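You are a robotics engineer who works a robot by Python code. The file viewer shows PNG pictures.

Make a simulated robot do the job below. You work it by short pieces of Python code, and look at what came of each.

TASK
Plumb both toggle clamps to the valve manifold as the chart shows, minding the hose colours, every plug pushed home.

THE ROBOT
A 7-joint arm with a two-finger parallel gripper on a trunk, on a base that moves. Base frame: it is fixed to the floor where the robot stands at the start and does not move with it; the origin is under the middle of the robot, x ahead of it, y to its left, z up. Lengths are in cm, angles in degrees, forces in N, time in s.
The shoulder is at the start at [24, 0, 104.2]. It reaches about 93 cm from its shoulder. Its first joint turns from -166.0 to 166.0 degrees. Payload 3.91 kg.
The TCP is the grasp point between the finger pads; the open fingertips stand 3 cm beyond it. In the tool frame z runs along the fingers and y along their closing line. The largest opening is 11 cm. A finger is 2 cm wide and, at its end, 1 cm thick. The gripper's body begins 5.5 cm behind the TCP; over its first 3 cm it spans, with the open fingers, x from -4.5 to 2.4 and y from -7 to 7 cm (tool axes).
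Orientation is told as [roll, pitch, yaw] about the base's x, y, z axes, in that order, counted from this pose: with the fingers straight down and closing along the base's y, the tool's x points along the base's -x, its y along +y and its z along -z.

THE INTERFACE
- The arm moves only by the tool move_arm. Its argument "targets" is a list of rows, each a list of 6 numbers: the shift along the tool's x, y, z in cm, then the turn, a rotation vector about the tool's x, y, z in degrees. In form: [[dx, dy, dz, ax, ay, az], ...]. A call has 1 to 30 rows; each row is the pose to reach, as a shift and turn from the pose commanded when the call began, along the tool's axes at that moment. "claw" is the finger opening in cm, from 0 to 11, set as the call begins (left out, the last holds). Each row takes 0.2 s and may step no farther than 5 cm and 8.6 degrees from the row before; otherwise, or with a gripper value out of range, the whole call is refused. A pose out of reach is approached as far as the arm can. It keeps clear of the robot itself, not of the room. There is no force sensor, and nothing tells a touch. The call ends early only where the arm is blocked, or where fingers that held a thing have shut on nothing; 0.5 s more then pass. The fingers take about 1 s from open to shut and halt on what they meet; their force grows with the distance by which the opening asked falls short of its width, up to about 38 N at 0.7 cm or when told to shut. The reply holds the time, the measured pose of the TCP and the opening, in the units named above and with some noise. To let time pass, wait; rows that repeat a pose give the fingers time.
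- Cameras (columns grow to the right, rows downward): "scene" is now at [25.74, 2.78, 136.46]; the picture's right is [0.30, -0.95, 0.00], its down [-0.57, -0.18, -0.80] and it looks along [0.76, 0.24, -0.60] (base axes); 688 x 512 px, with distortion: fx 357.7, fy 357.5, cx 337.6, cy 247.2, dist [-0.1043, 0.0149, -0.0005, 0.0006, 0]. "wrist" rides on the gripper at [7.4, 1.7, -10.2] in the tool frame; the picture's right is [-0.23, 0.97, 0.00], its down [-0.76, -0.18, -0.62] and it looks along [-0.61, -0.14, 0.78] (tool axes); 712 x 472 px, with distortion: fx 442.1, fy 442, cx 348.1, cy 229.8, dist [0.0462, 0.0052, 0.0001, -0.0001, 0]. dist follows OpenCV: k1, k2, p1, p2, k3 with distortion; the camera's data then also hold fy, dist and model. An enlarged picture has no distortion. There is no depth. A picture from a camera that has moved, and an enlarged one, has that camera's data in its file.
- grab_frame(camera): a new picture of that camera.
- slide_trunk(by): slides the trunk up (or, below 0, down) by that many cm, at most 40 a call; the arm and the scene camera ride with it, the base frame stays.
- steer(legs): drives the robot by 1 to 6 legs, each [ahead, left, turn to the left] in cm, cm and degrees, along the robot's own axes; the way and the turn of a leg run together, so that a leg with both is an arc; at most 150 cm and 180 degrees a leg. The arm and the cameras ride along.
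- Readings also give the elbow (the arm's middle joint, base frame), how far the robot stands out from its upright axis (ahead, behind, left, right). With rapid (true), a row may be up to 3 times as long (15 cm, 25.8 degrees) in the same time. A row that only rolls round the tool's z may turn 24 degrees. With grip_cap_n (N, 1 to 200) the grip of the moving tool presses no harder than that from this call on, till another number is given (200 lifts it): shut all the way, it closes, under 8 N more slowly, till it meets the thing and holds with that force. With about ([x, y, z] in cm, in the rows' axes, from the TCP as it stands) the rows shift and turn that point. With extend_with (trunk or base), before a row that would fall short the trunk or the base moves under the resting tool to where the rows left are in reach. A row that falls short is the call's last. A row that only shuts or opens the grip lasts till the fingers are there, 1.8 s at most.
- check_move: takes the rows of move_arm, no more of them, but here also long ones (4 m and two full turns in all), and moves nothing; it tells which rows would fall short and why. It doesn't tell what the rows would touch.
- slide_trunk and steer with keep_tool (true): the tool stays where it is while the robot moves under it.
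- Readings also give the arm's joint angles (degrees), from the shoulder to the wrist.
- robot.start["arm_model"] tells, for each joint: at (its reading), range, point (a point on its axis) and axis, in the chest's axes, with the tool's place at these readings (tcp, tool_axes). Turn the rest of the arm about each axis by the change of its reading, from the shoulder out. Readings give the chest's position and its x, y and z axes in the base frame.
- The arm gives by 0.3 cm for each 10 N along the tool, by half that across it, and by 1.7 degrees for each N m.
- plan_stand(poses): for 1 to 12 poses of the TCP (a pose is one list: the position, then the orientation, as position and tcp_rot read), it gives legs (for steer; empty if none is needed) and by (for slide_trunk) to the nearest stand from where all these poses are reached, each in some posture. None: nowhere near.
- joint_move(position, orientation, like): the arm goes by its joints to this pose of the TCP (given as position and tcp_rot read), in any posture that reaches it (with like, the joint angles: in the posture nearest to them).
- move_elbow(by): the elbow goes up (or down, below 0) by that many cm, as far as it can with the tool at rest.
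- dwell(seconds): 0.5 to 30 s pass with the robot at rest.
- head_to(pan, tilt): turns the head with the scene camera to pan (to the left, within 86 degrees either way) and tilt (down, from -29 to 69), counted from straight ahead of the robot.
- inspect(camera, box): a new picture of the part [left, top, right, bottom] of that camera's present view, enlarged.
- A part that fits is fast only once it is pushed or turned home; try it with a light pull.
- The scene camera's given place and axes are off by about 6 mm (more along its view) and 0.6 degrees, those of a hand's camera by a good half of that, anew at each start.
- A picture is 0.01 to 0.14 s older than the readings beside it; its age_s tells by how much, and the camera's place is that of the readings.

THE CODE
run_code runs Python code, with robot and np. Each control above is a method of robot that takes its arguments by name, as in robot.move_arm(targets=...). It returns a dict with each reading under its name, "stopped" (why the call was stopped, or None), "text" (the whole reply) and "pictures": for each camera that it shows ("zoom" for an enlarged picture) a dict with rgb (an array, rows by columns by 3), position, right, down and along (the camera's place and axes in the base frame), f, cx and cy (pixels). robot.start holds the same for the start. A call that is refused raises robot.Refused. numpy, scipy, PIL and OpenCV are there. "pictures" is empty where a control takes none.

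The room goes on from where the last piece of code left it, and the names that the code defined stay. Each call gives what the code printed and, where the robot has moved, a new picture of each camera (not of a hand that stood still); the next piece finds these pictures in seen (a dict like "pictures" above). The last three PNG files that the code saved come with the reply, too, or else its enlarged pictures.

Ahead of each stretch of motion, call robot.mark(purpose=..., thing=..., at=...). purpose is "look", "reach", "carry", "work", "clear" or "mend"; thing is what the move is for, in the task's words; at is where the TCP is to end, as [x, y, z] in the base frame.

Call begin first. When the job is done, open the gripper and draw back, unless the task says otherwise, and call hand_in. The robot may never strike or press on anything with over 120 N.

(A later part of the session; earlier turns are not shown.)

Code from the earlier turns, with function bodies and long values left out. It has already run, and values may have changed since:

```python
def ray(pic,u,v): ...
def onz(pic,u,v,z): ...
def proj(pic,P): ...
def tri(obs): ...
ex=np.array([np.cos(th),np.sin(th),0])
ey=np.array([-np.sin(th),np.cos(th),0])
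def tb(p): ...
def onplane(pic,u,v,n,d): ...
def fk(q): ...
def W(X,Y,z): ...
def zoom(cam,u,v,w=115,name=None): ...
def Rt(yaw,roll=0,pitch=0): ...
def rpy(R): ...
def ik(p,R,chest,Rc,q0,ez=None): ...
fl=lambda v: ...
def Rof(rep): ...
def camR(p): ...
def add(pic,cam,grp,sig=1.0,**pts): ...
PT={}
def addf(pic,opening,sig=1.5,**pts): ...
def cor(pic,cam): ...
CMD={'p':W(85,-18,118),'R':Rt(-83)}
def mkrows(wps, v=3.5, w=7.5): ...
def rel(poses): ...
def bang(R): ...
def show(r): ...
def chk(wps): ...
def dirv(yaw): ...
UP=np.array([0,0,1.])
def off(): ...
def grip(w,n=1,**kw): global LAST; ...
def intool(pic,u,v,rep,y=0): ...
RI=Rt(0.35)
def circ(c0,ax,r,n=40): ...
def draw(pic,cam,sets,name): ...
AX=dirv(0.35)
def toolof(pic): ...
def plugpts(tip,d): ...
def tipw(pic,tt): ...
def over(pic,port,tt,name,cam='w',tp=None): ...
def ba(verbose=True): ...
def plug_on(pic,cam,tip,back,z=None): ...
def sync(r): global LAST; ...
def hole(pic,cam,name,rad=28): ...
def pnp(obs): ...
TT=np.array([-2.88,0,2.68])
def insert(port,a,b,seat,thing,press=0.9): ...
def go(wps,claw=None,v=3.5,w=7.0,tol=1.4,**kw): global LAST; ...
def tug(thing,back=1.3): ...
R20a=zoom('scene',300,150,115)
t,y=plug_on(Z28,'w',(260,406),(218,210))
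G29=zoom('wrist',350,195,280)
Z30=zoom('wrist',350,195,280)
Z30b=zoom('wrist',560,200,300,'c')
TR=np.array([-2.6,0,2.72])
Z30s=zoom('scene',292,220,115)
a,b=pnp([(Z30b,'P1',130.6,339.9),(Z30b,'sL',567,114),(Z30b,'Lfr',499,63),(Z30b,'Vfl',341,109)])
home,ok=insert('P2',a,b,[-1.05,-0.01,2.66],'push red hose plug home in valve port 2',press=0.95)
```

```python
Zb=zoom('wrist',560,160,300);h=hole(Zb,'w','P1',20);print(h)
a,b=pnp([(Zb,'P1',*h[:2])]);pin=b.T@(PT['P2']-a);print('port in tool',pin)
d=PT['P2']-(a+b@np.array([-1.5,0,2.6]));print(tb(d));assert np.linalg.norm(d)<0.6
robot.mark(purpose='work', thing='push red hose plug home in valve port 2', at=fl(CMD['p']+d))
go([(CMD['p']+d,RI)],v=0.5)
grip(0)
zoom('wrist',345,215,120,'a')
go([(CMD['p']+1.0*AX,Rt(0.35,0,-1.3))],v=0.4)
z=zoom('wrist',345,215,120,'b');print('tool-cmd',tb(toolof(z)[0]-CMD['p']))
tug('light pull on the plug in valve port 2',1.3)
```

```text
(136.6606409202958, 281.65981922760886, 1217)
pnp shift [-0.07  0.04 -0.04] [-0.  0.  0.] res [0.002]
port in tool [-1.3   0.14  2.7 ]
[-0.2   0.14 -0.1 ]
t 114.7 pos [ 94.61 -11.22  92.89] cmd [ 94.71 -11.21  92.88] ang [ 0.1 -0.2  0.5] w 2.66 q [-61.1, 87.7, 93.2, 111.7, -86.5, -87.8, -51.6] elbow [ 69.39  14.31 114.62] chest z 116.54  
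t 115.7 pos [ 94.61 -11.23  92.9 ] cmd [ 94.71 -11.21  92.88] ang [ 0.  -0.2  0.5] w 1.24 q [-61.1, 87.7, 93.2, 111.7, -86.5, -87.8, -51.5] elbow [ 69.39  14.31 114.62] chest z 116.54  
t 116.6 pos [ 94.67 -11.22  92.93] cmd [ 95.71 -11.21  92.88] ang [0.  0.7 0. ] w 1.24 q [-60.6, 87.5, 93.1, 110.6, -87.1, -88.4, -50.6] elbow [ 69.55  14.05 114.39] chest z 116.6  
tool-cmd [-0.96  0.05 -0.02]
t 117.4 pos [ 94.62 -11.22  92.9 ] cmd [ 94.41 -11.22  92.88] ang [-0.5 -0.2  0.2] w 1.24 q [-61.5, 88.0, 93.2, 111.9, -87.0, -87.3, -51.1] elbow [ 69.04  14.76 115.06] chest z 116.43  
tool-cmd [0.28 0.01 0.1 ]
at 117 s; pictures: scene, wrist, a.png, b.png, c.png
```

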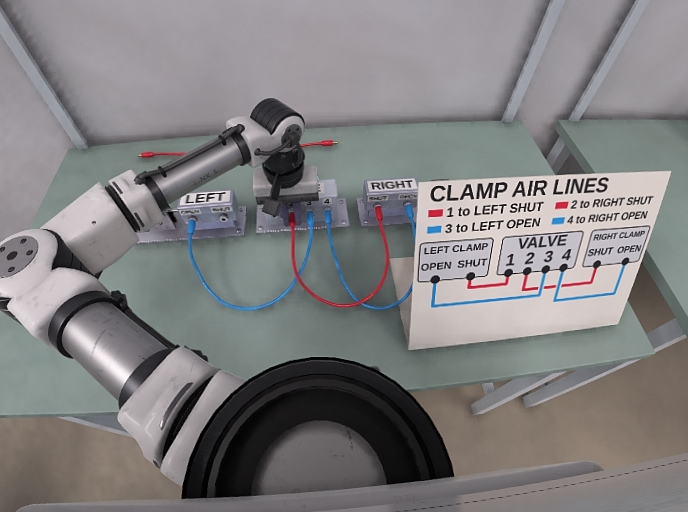

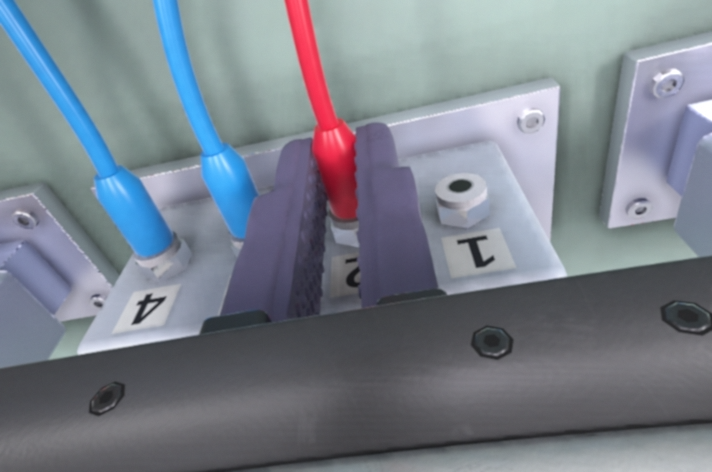

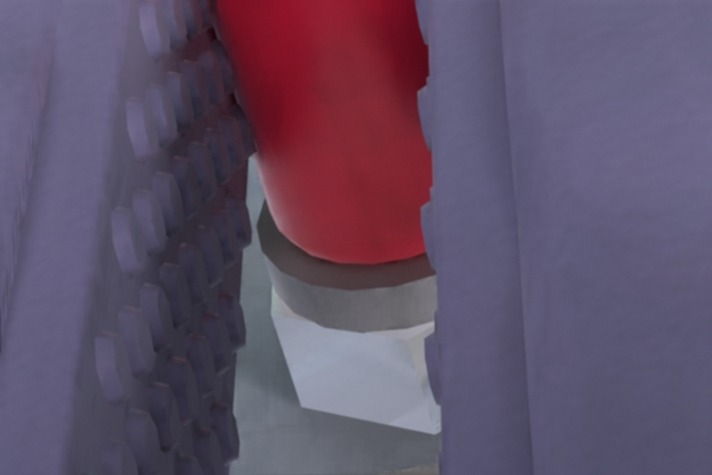

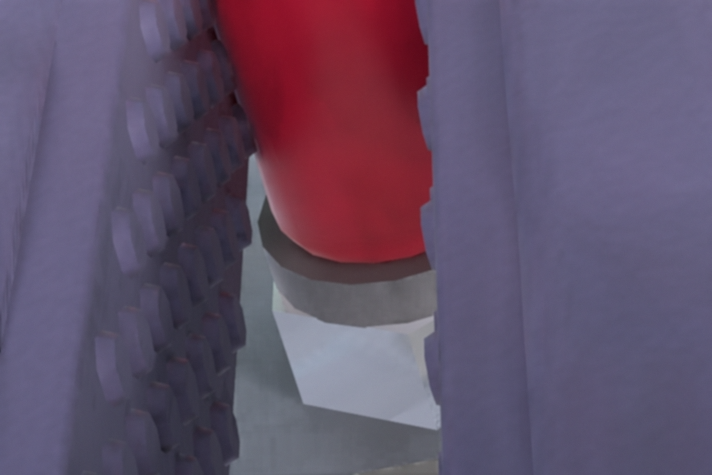

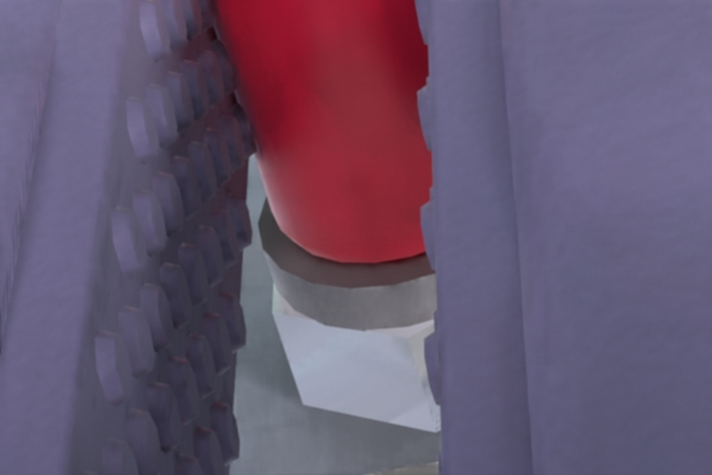

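```python
robot.mark(purpose='clear', thing='red hose plug in valve port 2', at=fl(CMD['p']+5*UP))
grip(2.7)
t,y=plug_on(R20a,'s',(574,215),(475,219))
g=t-2.95*dirv(y);g[2]=88.3
robot.mark(purpose='reach', thing='far red hose, right plug', at=fl(g))
go([(W(94.3,-11.3,97.5),Rt(-6)),(W(99.3,-13,100),Rt(-52))])
Z32=zoom('wrist',250,130,356,'a')
print(tb(cor(Z32,'w')['position']),proj(cor(robot.grab_frame(camera='wrist')['pictures']['wrist'],'w'),[PT[n] for n in ('P2','P3','P4','RS','RO')]))
chk([(W(110,-18,99),Rt(-80)),(W(117.3,-20.1,95),Rt(y)),(W(117.3,-20.1,88.3),Rt(y))])
```

```text
t 118.2 pos [ 94.34 -11.13  92.87] cmd [ 94.41 -11.22  92.88] ang [0.2 0.2 0.1] w 2.66 q [-61.3, 88.2, 93.5, 112.1, -87.1, -87.7, -51.5] elbow [ 69.2   14.79 115.04] chest z 116.43  
tip [123.3  -23.07  85.48] back [123.38 -18.64  85.48] len 4.421643033651809 yaw -91.10440654776338
t 120.5 pos [ 99.19 -12.92  99.91] cmd [ 99.3 -13.  100. ] ang [ -0.2   0.1 -52. ] w 2.66 q [-53.7, 92.2, 85.7, 101.7, -93.3, -93.9, 3.4] elbow [ 72.68  11.64 118.16] chest z 116.22  
[ 96.53  -6.35 109.5 ] [[291.36  11.25]
 [264.08  92.93]
 [241.82 157.69]
 [193.35 292.2 ]
 [173.17 350.36]]
every row is in reach
at 120 s; pictures: scene, wrist, a.png
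```

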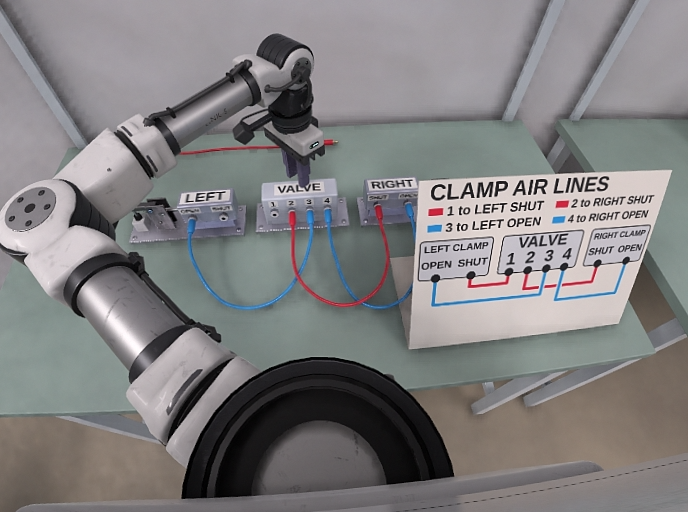

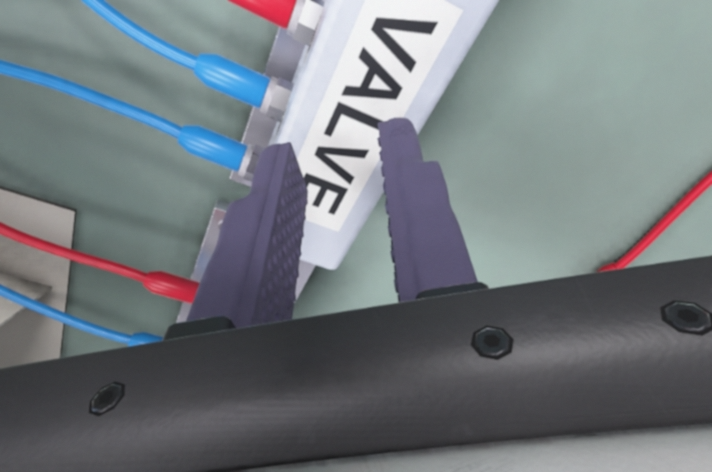

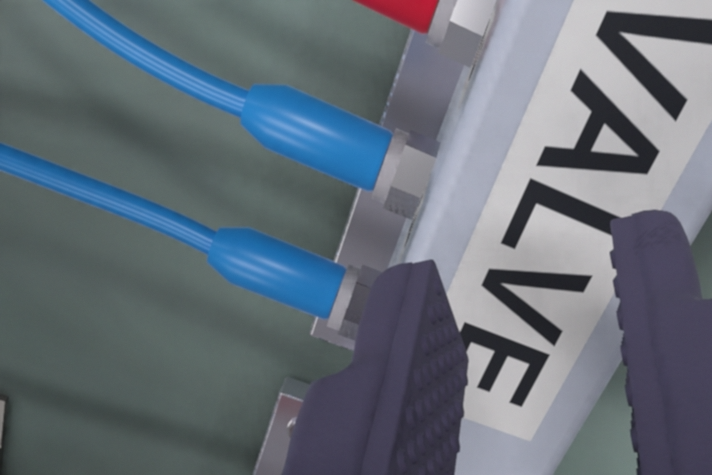

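```python
zoom('wrist',280,55,170,'b')
go([(W(108,-17.5,99.5),Rt(-75)),(g-6.5*ex+4.2*UP,Rt(y))],claw=3.2)
sync(robot.steer(legs=[[6.5,0,0]]))
Z33=zoom('wrist',345,115,260);draw(Z33,'w',[(plugpts(t,dirv(y)),(0,255,0))],'a')
```

```text
t 122.6 pos [116.79 -19.93  92.54] cmd [116.85 -20.12  92.5 ] ang [  0.    0.1 -91.1] w 3.26 q [-20.8, 87.0, 89.8, 48.9, -87.6, -88.2, 62.7] elbow [ 83.45  -5.77 114.03] chest z 116.04  
t 123.9 pos [123.19 -19.98  92.32] cmd [123.27 -19.99  92.32] ang [ -0.1   0.1 -91.1] w 3.26 q [-20.7, 87.0, 89.8, 48.8, -87.6, -88.3, 62.6] elbow [ 89.88  -6.   114.3 ] chest z 116.12  
shoulder [ 55.13 -15.19 116.11]
at 124 s; pictures: scene, wrist, b.png, a.png
```

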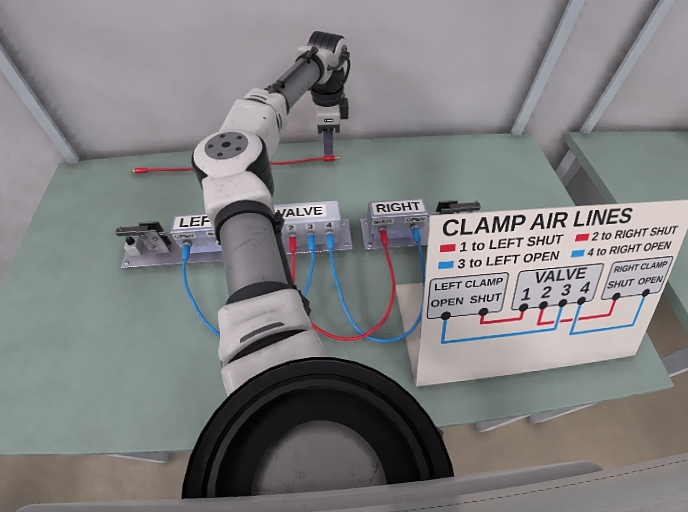

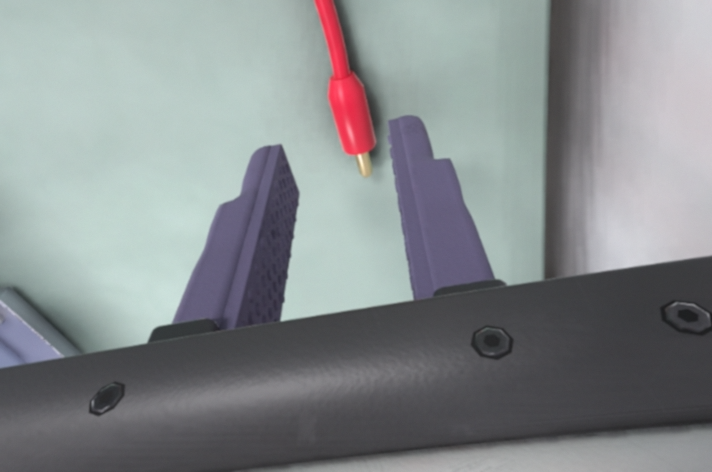

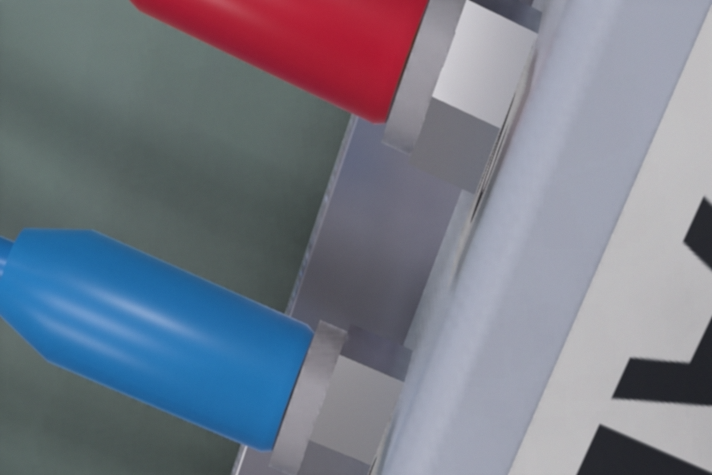

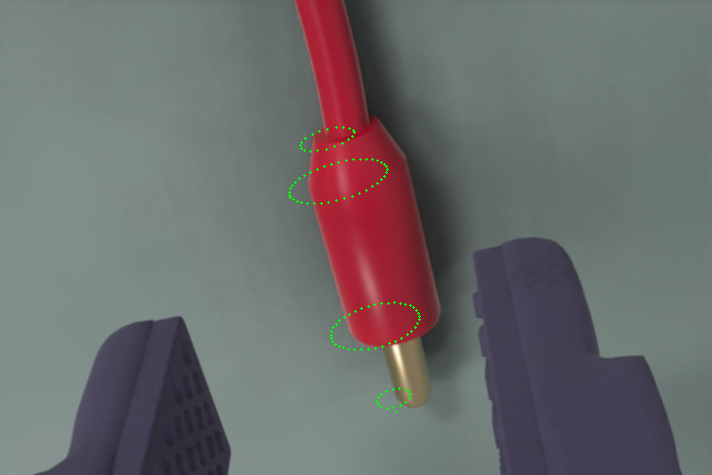

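```python
t,y=plug_on(Z33,'w',(417,407),(347,130))
g=t-3.0*dirv(y);g[2]=88.3
o=(toolof(Z33)[0]-CMD['p']);print('off',tb(o));g[:2]-=o[:2]
up=[(W(120.5,-17,102),Rt(-72,0,-8)),(W(114.5,-9,124),Rt(-40,0,-38)),(W(109,-2,145),Rt(-10,0,-70))]
fw=[(W(101,3,146.5),Rt(-10,0,-72)),(W(88,15,145.5),Rt(-16,0,-70)),(W(77,34.5,136.5),Rt(-30,0,-60))]
pre=PT['P1']-RI@TT-1.0*AX
dn=[(W(78,27,131),Rt(-40,0,-50)),(W(79,13,120),Rt(-52,0,-30)),(W(81.5,3,106),Rt(-55,0,-10)),(W(87.5,-2.5,97.5),Rt(-32)),(pre,RI)]
chk([(g,Rt(y))]+up+fw+dn)
go([(g,Rt(y))],v=2)
G34=zoom('wrist',350,195,280);print(tb(toolof(G34)[0]))
grip(0)
Z34=zoom('wrist',350,195,280);print(tb(toolof(Z34)[0]))
draw(Z34,'w',[(plugpts(tipw(Z34,TT),dirv(y)),(0,255,0))],'b')
assert 1.1<LAST['gripper_width']<1.4
robot.mark(purpose='carry', thing='red hose over the rig to valve port 1', at=fl(pre))
go(up,v=3.6,w=7.5)
```

```text
tip [123.63 -23.07  85.48] back [123.68 -18.57  85.48] len 4.5010944086979885 yaw -90.67900005575632
off [ 0.08 -0.01  0.  ]
every row is in reach
t 124.9 pos [123.69 -20.11  88.16] cmd [123.58 -20.06  88.3 ] ang [ -0.2   0.  -90.7] w 3.26 q [-19.0, 83.5, 90.1, 45.1, -85.5, -85.5, 64.0] elbow [ 89.85  -7.13 112.07] chest z 116.13  
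[123.55 -20.19  88.23]
t 125.7 pos [123.64 -20.08  88.26] cmd [123.58 -20.06  88.3 ] ang [ -0.2   0.  -90.7] w 1.23 q [-19.0, 83.6, 90.0, 45.3, -85.5, -85.6, 63.9] elbow [ 89.61  -7.06 111.8 ] chest z 116.13  
[123.7  -20.16  88.45]
t 130.2 pos [108.94  -2.   144.97] cmd [109.  -2. 145.] ang [  0.3 -70.2 -10.2] w 1.23 q [-72.5, 105.2, 45.4, 97.4, -84.5, -66.3, -25.9] elbow [ 67.8   16.55 127.79] chest z 116.07
at 131 s; pictures: scene, wrist, b.png
```

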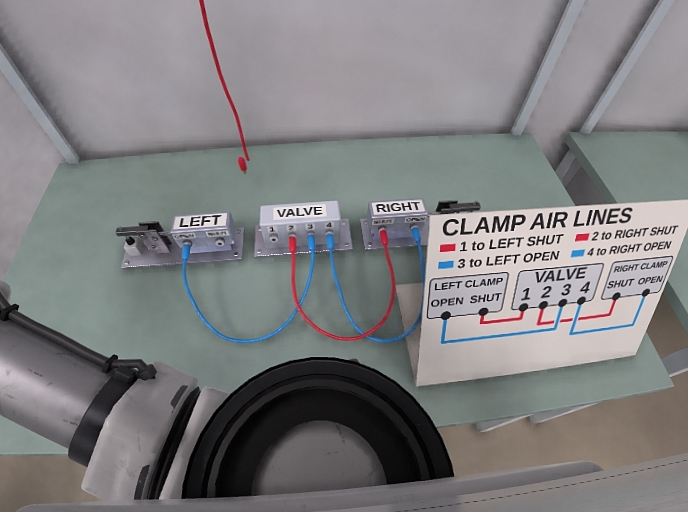

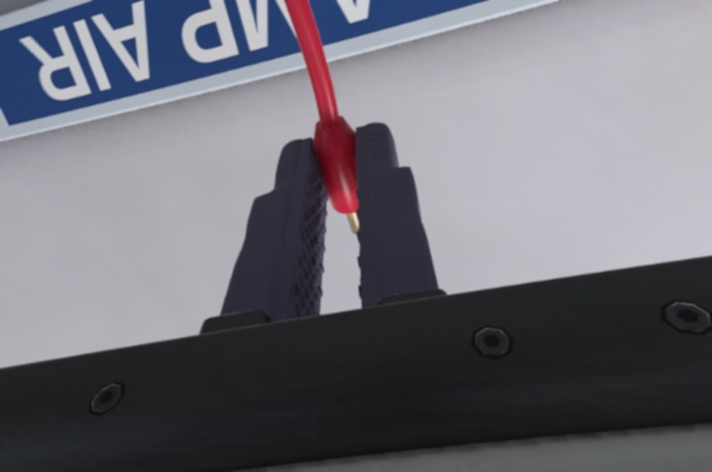

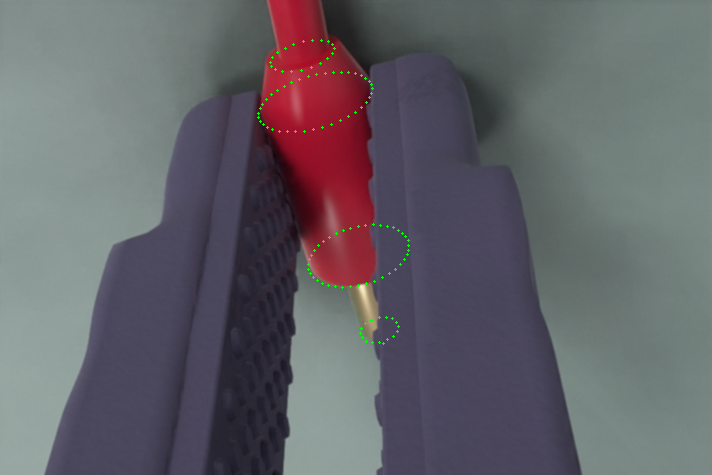

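```python
go(fw,v=3)
go(dn,v=3.5)
Z35=zoom('wrist',350,195,280);over(Z35,'P1',TT,'a')
Z35b=zoom('wrist',560,200,300,'c')
print(hole(Z35b,'w','LS'),proj(cor(Z35b,'w'),[PT[n] for n in ('LS','sL','Lfr','Vfl')]))
```

```text
t 137.9 pos [ 76.82  34.72 136.69] cmd [ 77.   34.5 136.5] ang [  0.3 -59.9 -30.2] w 1.23 q [-103.1, 95.4, 36.9, 57.2, -125.0, -108.5, 47.1] elbow [ 49.6   19.97 122.39] chest z 116.12  
t 143.6 pos [92.32 -7.43 92.9 ] cmd [92.29 -7.61 92.9 ] ang [ 0.1 -0.2  0.5] w 1.23 q [-75.4, 93.1, 95.8, 127.7, -88.7, -83.5, -53.2] elbow [ 67.57  18.61 117.77] chest z 116.09  
tip - port [-1.09  0.19  0.11] ang [ 0.15 -0.21  0.54] tool-cmd [-0.1   0.18  0.1 ]
(618.8993006993007, 243.34475524475525, 1430) [[605.29 249.36]
 [337.99 149.66]
 [269.44 101.92]
 [127.02 144.9 ]]
at 144 s; pictures: scene, wrist, a.png, c.png
```

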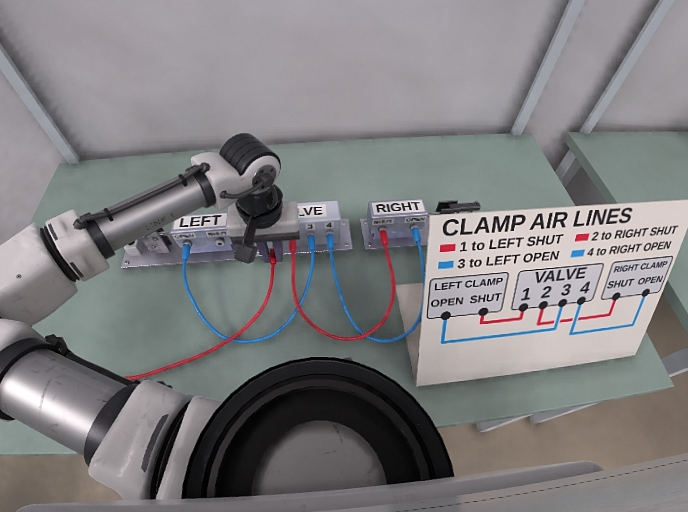

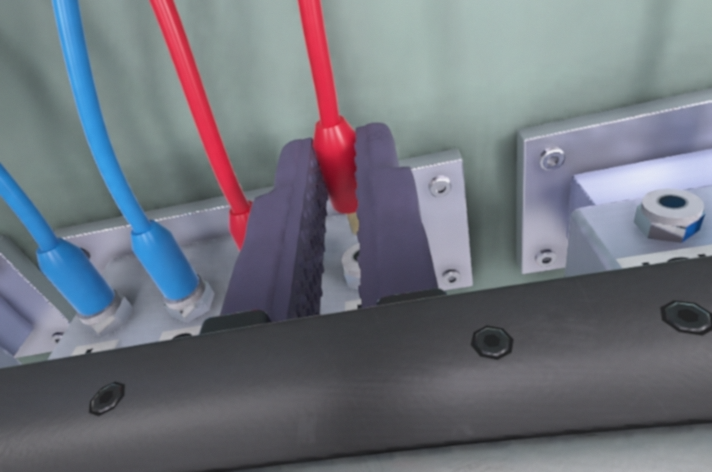

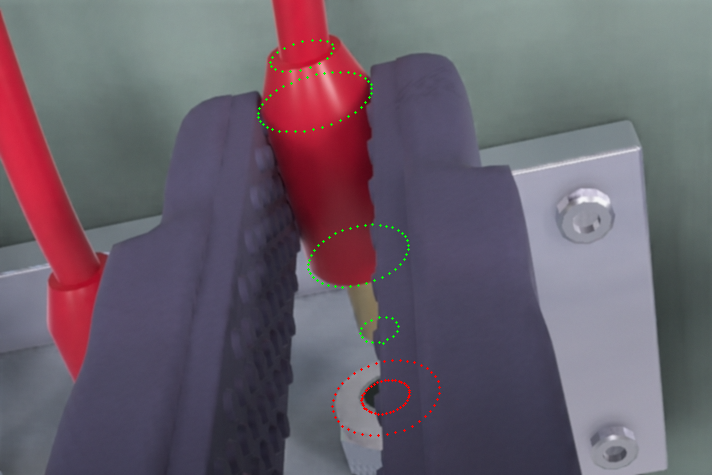

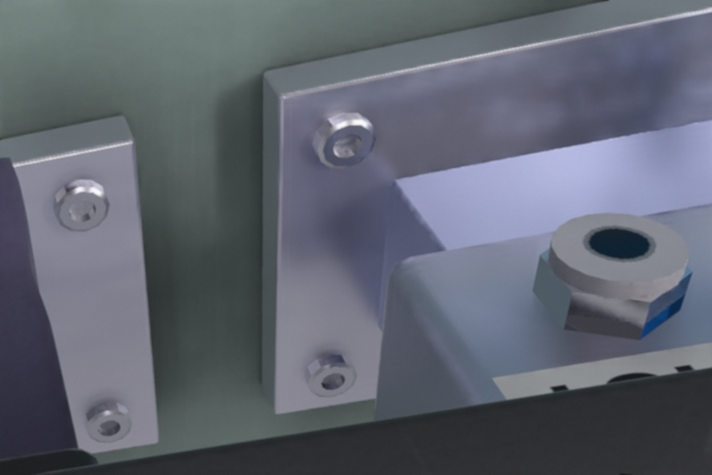

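```python
a,b=pnp([(Z35b,'LS',618.9,243.3),(Z35b,'sL',346,146),(Z35b,'Lfr',281,96),(Z35b,'Vfl',133,141),(Z35,'P1',388.5,395.5)]);print('port in tool',b.T@(PT['P1']-a))
def insert(port,a,b,seat,thing,press=1.0):
    d=PT[port]-(a+b@np.array(seat));L=d@AX;lat=d-L*AX;p0=CMD['p'].copy();home=p0+d
    print('travel',L,'lateral',tb(lat));assert np.linalg.norm(lat)<0.4
    robot.mark(purpose='work', thing=thing, at=fl(home))
    o0=a-p0
    go([(p0+lat+(L-1.8)*AX,RI),(p0+lat+(L-0.8)*AX,RI)],v=0.6)
    z=zoom('wrist',350,195,280,'a');lag=-((toolof(z)[0]+np.array(LAST['position']))/2-CMD['p']-o0)@AX;print('lag',lag)
    if lag>0.5: print('NOT ENTERING');return home,False
    go([(home+press*AX,Rt(0.35,0,-1.1))],v=0.5)
    zoom('wrist',345,215,120,'b');print('tool-home',tb(toolof(robot.grab_frame(camera='wrist')['pictures']['wrist'])[0]-home-o0))
    return home,True
home,ok=insert('P1',a,b,[-1.34,0,2.68],'push red hose plug home in valve port 1')
if ok: tug('light pull on the plug in valve port 1',1.35)
```

```text
pnp shift [ 0.15 -0.09 -0.14] [-0.01  0.   -0.03] res [0.031, 0.019, 0.057, 0.009, 0.026]
port in tool [-3.83 -0.1   2.66]
travel 2.4855035716996388 lateral [ 0.   -0.1   0.03]
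t 144.9 pos [93.82 -7.56 93.13] cmd [93.98 -7.69 92.94] ang [ 0.3 -0.1  0.5] w 1.23 q [-73.3, 92.9, 95.4, 124.7, -89.1, -84.0, -52.1] elbow [ 68.93  18.45 117.06] chest z 116.1  
lag 0.14984563551232016
t 146.2 pos [94.79 -7.6  93.07] cmd [95.78 -7.68 92.94] ang [0.2 0.7 0.4] w 1.27 q [-71.5, 93.1, 95.8, 122.2, -89.9, -84.2, -51.3] elbow [ 69.92  17.89 117.69] chest z 116.01  
tool-home [-0.06 -0.1   0.18]
t 147.1 pos [94.68 -7.6  93.02] cmd [94.43 -7.69 92.94] ang [ 0.  -0.7  0.4] w 1.26 q [-72.9, 92.8, 95.5, 123.8, -88.8, -83.4, -51.7] elbow [ 69.42  17.93 117.45] chest z 116.01  
tool-cmd [0.33 0.06 0.04]
at 147 s; pictures: scene, wrist, a.png, b.png, c.png
```

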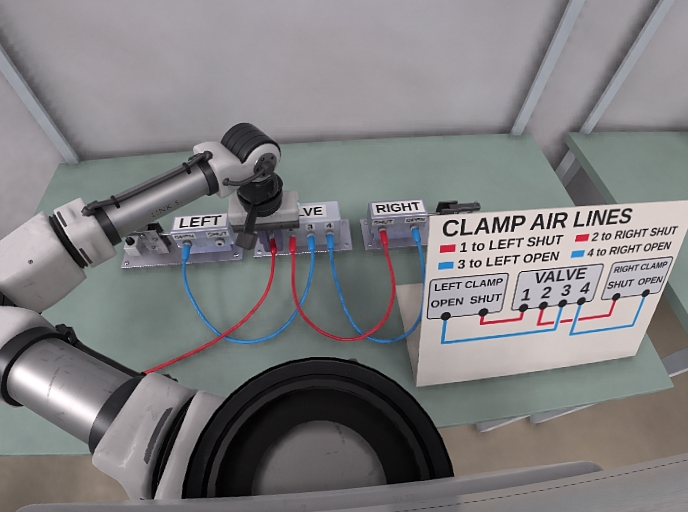

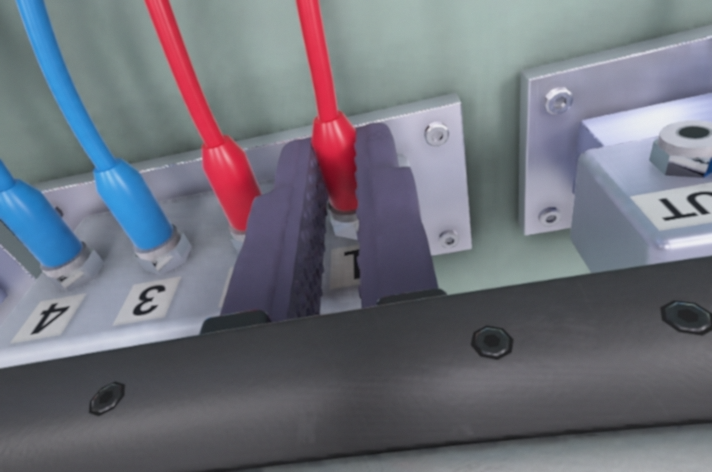

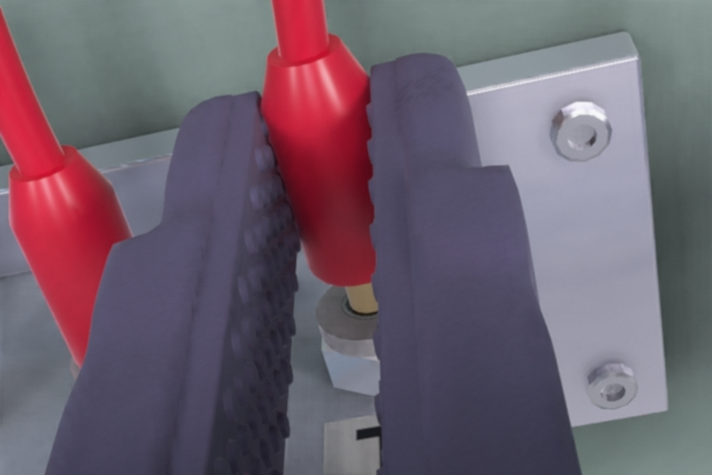

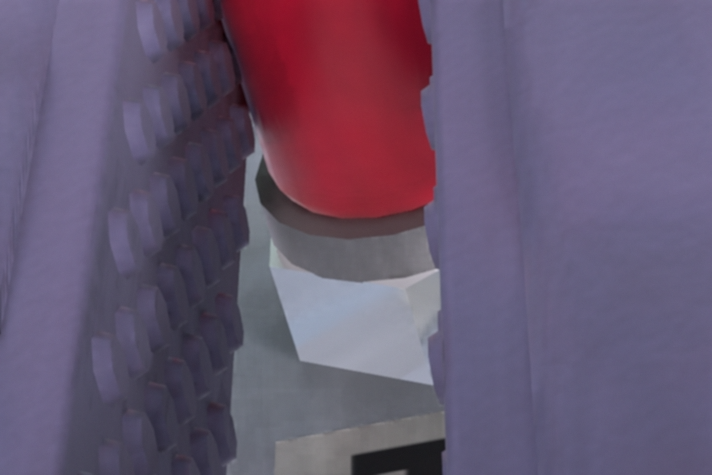

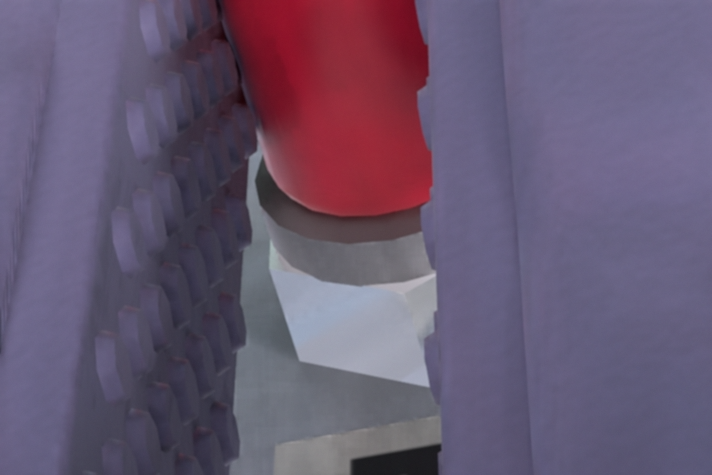

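```python
c=cor(seen['scene'],'s')
pts=[PT['P1']-3*AX]+[onz(c,u,v,z) for u,v,z in [(270,286,88.5),(250,315,86.7),(217,340,85.7),(180,358,85.3),(146,372,85.3)]]
L=sum(np.linalg.norm(pts[i+1]-pts[i]) for i in range(len(pts)-1));print([tb(p) for p in pts],L)
d=pts[-1]-pts[-2];d/=np.linalg.norm(d);est=pts[-1]+d*(44.5+1.5-L);print(tb(est),tb(d))
robot.mark(purpose='clear', thing='red hose plug in valve port 1', at=fl(CMD['p']+3.5*UP))
grip(2.7)
zoom('wrist',345,215,120,'b')
robot.mark(purpose='reach', thing='free plug of the last red hose', at=fl(est+3*UP))
est[2]=95.5
go([(CMD['p']+3.2*UP-0.3*AX,RI),(W(88,6,97.5),Rt(30)),(est-0.5*ey+2.5*ex,Rt(91))])
Z36=zoom('wrist',345,100,300,'a')
```

```text
[array([93.17, -7.6 , 90.22]), array([87.22, -6.76, 88.5 ]), array([82.57, -2.93, 86.7 ]), array([78.65,  2.99, 85.7 ]), array([75.91,  9.43, 85.3 ]), array([73.75, 15.18, 85.3 ])] 32.86058836118656
[69.12 27.48 85.3 ] [-0.35  0.94  0.  ]
t 147.9 pos [94.28 -7.75 92.92] cmd [94.43 -7.69 92.94] ang [ 0.  -0.2  0.5] w 2.73 q [-72.8, 92.8, 95.7, 123.9, -89.0, -83.6, -51.9] elbow [ 69.42  17.93 117.45] chest z 116.07  
!! clock: 152.2
position: [61.51, 49.22, 96.34]
tcp_rot: [-0.2, -0.1, 99.9]
gripper_width: 2.73
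joint angles: [-117.8, 66.7, 73.2, 117.1, -75.2, -114.4, -71.6]
elbow: [33.83, 30.38, 102.61]
out of reach, approached as far as the arm can: row 15 (row 15: the arm would meet the robot's body; short by 1.7 cm and 4.0 degrees)
joints allow a turn about the tool's z of: [0.0, -100.0]
trunk travel left (down, up): [-67.5, 0.7]
robot x, y, heading: [34.62, -2.8, 20.8]
stands out: [49.8, 34.0, 43.6, 34.0]
chest position: [47.43, 2.28, 116.02]
chest axes: [[0.9347, 0.3555, -0.0002], [-0.3555, 0.9347, 0.0], [0.0001, 0.0001, 1.0]]
head pan, tilt: [-5.0, 56.0]
t 152.2 pos [75.15 23.65 96.34] cmd [71.62 26.98 95.5 ] ang [-0.2 -0.1 78.7] w 2.73 q [-117.8, 66.7, 73.2, 117.1, -75.2, -114.4, -71.6] elbow [ 42.53  16.09 102.61] chest z 116.02  
Traceback (most recent call last):
  File "code60", line 11, in <module>
    go([(CMD['p']+3.2*UP-0.3*AX,RI),(W(88,6,97.5),Rt(30)),(est-0.5*ey+2.5*ex,Rt(91))])
    ~~^^^^^^^^^^^^^^^^^^^^^^^^^^^^^^^^^^^^^^^^^^^^^^^^^^^^^^^^^^^^^^^^^^^^^^^^^^^^^^^^
  File "code34", line 11, in go
    print('!!',LAST['text']);show(LAST);raise RuntimeError('short')
                                        ^^^^^^^^^^^^^^^^^^^^^^^^^^^
RuntimeError: short
at 152 s; pictures: scene, wrist, b.png
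```

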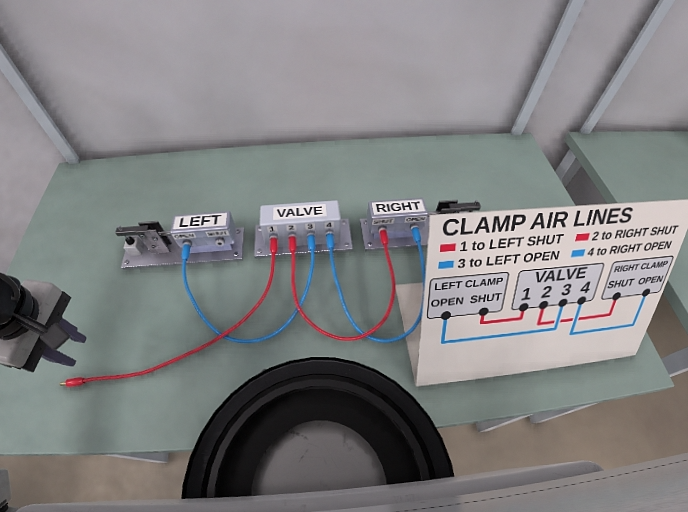

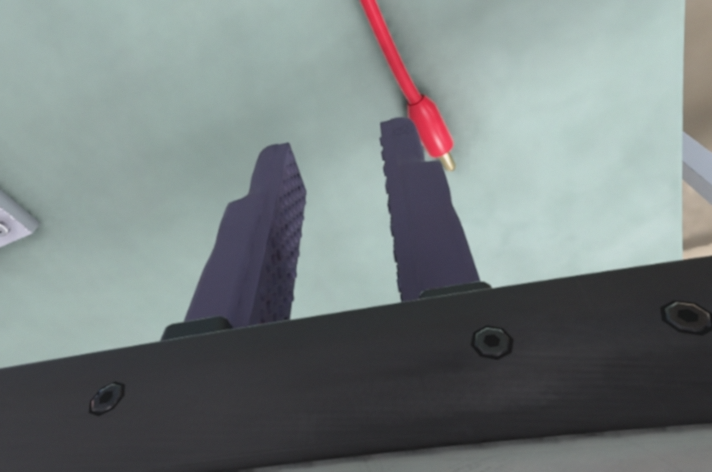

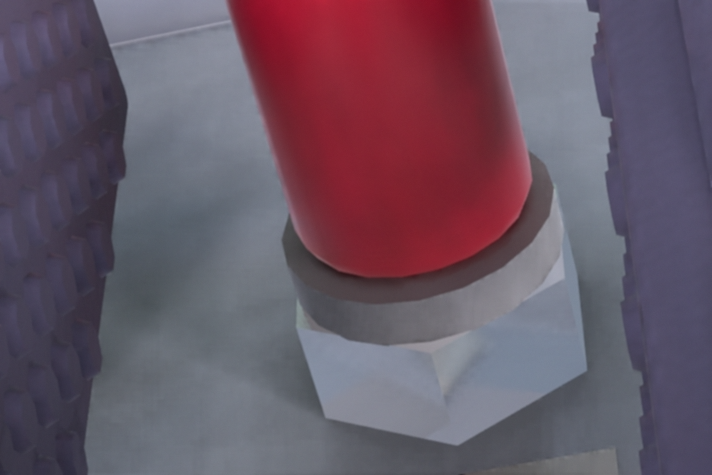

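```python
Z36s=zoom('scene',75,380,115,'b')
robot.mark(purpose='reach', thing='free plug of the last red hose', at=fl(W(71.5,26,88.3)))
sync(robot.steer(legs=[[-12,0,0]],keep_tool=True))
Z36=zoom('wrist',420,125,240,'a')
```

```text
t 155.3 pos [75.36 23.36 96.29] cmd [75.28 23.42 96.25] ang [-0.2 -0.1 78.5] w 2.73 q [-98.8, 69.5, 71.6, 103.3, -72.8, -111.4, -76.9] elbow [ 41.45  19.2  104.57] chest z 116.01  
shoulder [ 43.12 -15.13 116.01]
at 155 s; pictures: scene, wrist, b.png, a.png
```

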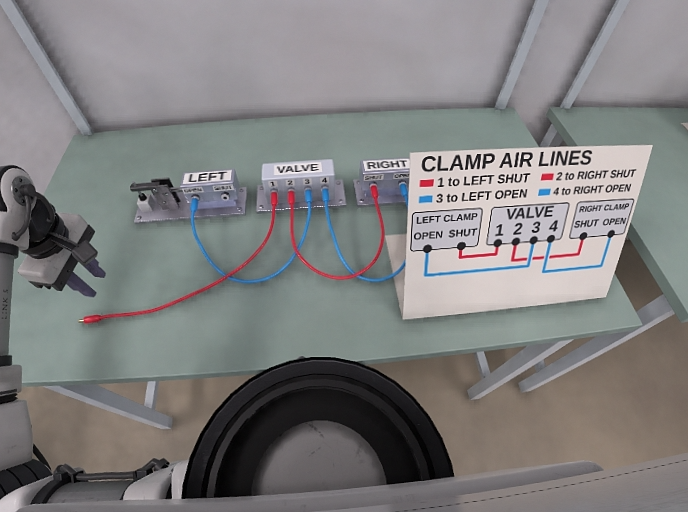

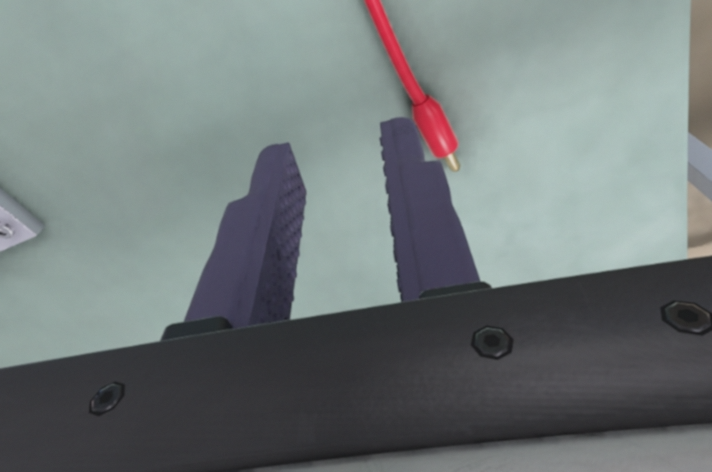

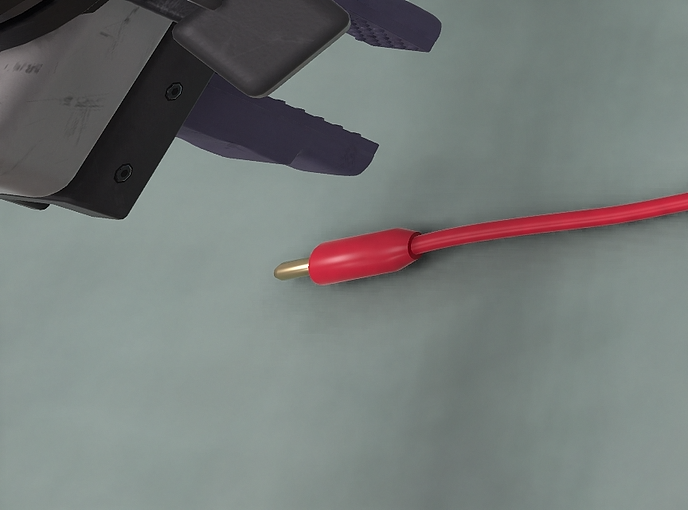

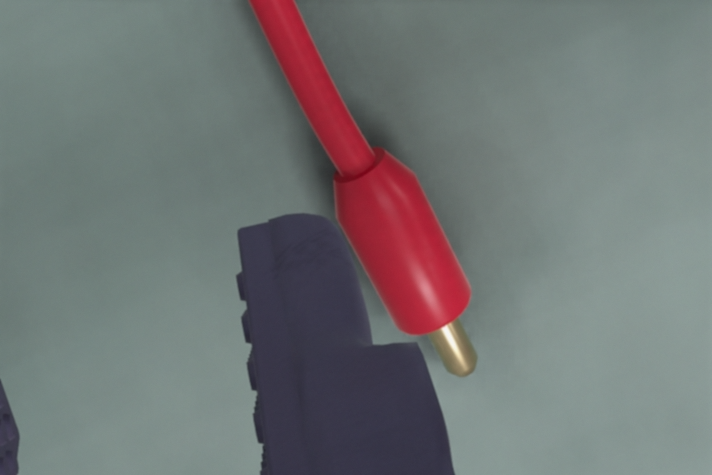

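```python
plug_on(Z36s,'s',(274,273),(413,245))
t,y=plug_on(Z36,'w',(467,375),(359,167))
g=t-3.02*dirv(y);g[2]=88.3
o=(toolof(Z36)[0]-CMD['p']);print('off',tb(o));g[:2]-=o[:2]
pre=PT['LS']-RI@TT-1.1*AX
cw=[(g+3.5*UP+0.7*ex-1*ey,Rt(y-7)),(W(83,11,95.5),Rt(45)),(W(89,4.3,94.5),Rt(14)),(pre,RI)]
rr=robot.check_move(targets=rel([(g+3*UP,Rt(y)),(g,Rt(y))]+cw))['text'];print(rr);assert 'every row' in rr
go([(g+3*UP,Rt(y)),(g,Rt(y))],v=2.5,claw=3.2)
G37=zoom('wrist',350,195,280);print(tb(toolof(G37)[0]))
im=G37['rgb'].astype(int);red=(im[...,0]>1.7*im[...,1])&(im[...,0]>1.5*im[...,2])&(im[...,0]>80);vb=np.where(red.sum(1)>15)[0].max();print('shoulder row',vb)
draw(G37,'w',[(plugpts(tipw(G37,TT),dirv(y)),(0,255,0))],'b')
assert 275<=vb<=315
grip(0)
Z37=zoom('wrist',350,195,280);print(tb(toolof(Z37)[0]))
draw(Z37,'w',[(plugpts(tipw(Z37,TT),dirv(y)),(0,255,0))],'b')
assert 1.1<LAST['gripper_width']<1.4
robot.mark(purpose='carry', thing='red hose plug to LEFT SHUT', at=fl(pre))
go(cw)
Z38=zoom('wrist',350,195,280);over(Z38,'LS',TT,'a')
Z38b=zoom('wrist',220,230,300,'c')
print(proj(cor(Z38b,'w'),[PT[n] for n in ('LS','sL','Lfr','Vfl')]))
```

```text
tip [72.03 30.61 85.48] back [72.56 26.23 85.48] len 4.41316707834883 yaw 96.84140650436038
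tip [71.89 30.52 85.48] back [72.39 26.06 85.48] len 4.492799566534443 yaw 96.30078912500814
off [-0.07  0.06 -0.04]
every row is in reach
t 156.7 pos [72.19 27.64 88.34] cmd [72.3  27.46 88.3 ] ang [-0.  -0.2 96.3] w 3.25 q [-105.9, 72.1, 85.0, 98.8, -72.9, -97.5, -87.8] elbow [ 37.51  19.27 105.43] chest z 116.01  
[72.21 27.52 88.33]
shoulder row 277
t 157.7 pos [72.19 27.64 88.34] cmd [72.3  27.46 88.3 ] ang [-0.  -0.2 96.3] w 1.25 q [-105.9, 72.1, 85.0, 98.8, -72.9, -97.5, -87.8] elbow [ 37.51  19.27 105.43] chest z 116.01  
[72.21 27.51 88.33]
t 161.4 pos [91.98  2.75 92.81] cmd [92.02  2.75 93.  ] ang [-0.2 -0.3  0.2] w 1.25 q [-70.1, 81.6, 86.6, 98.9, -82.3, -94.3, -28.8] elbow [ 58.61  17.36 110.95] chest z 115.96  
tip - port [-1.11 -0.05 -0.03] ang [-0.2  -0.31  0.18] tool-cmd [-0.02 -0.03 -0.05]
[[704.16 307.05]
 [587.21 190.11]
 [518.   147.21]
 [400.39 184.25]]
at 162 s; pictures: scene, wrist, b.png, a.png, c.png
```

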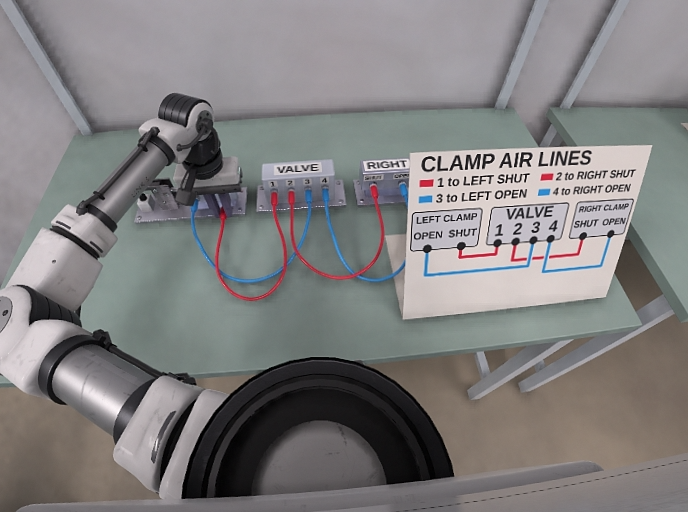

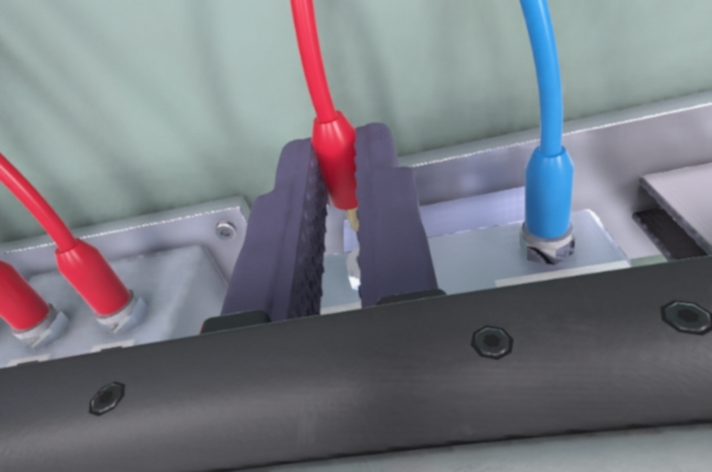

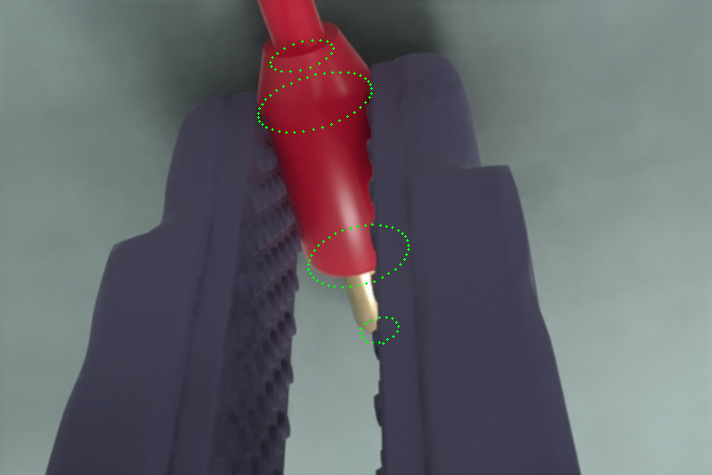

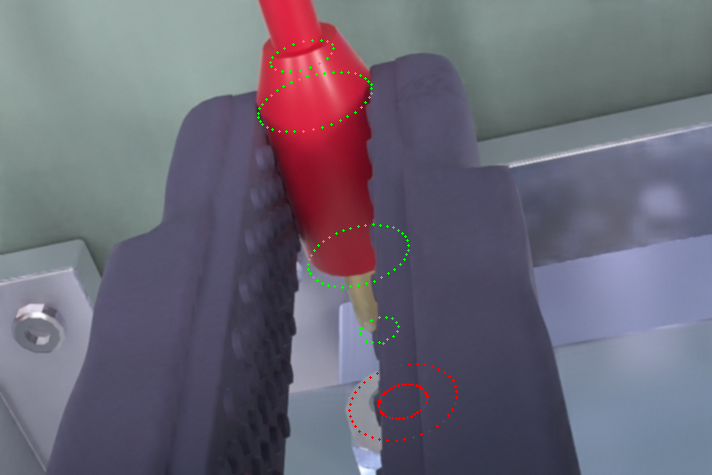

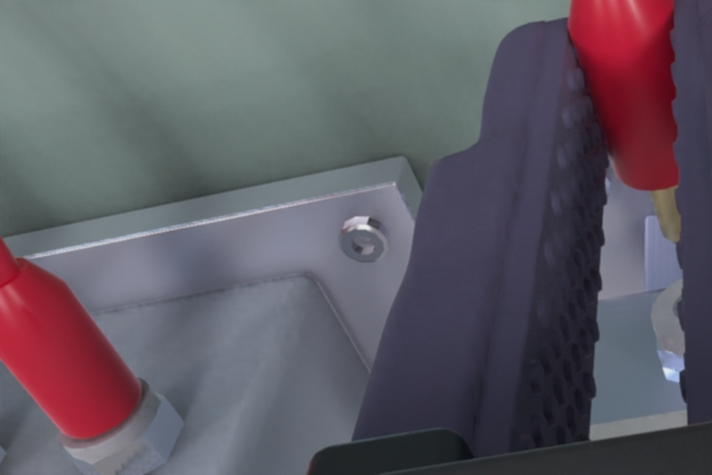

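```python
a,b=pnp([(Z38b,'Vfl',396,182),(Z38,'LS',401,402)]);print('port in tool',b.T@(PT['LS']-a))
home,ok=insert('LS',a,b,[-1.2,0,2.73],'push red hose plug home in LEFT SHUT')
if ok: tug('light pull on the plug in LEFT SHUT',1.35)
```

```text
pnp shift [ 0.12  0.   -0.13] [-0.   -0.02  0.03] res [0.02, 0.019]
port in tool [-3.87  0.04  2.52]
travel 2.6649345163312526 lateral [-0.    0.04  0.22]
t 162.8 pos [93.65  2.88 93.2 ] cmd [93.89  2.8  93.23] ang [-0.4  0.1  0.1] w 1.25 q [-67.4, 81.9, 85.9, 94.9, -82.5, -94.7, -27.5] elbow [ 60.1   16.41 111.09] chest z 115.96  
lag 0.305079044337536
t 164.0 pos [94.61  2.75 93.31] cmd [95.69  2.81 93.23] ang [-0.1  0.5  0.4] w 1.25 q [-65.5, 81.9, 85.7, 92.0, -82.4, -95.0, -26.8] elbow [ 61.63  15.94 111.25] chest z 116.04  
tool-home [-0.06  0.04  0.11]
t 165.0 pos [94.71  2.82 93.19] cmd [94.34  2.8  93.23] ang [ 0.1 -0.6  0.3] w 1.25 q [-66.6, 82.4, 86.1, 93.8, -82.2, -93.7, -27.5] elbow [ 60.91  16.09 111.5 ] chest z 116.03  
tool-cmd [ 0.34 -0.01  0.02]
at 165 s; pictures: scene, wrist, a.png, b.png, c.png
```

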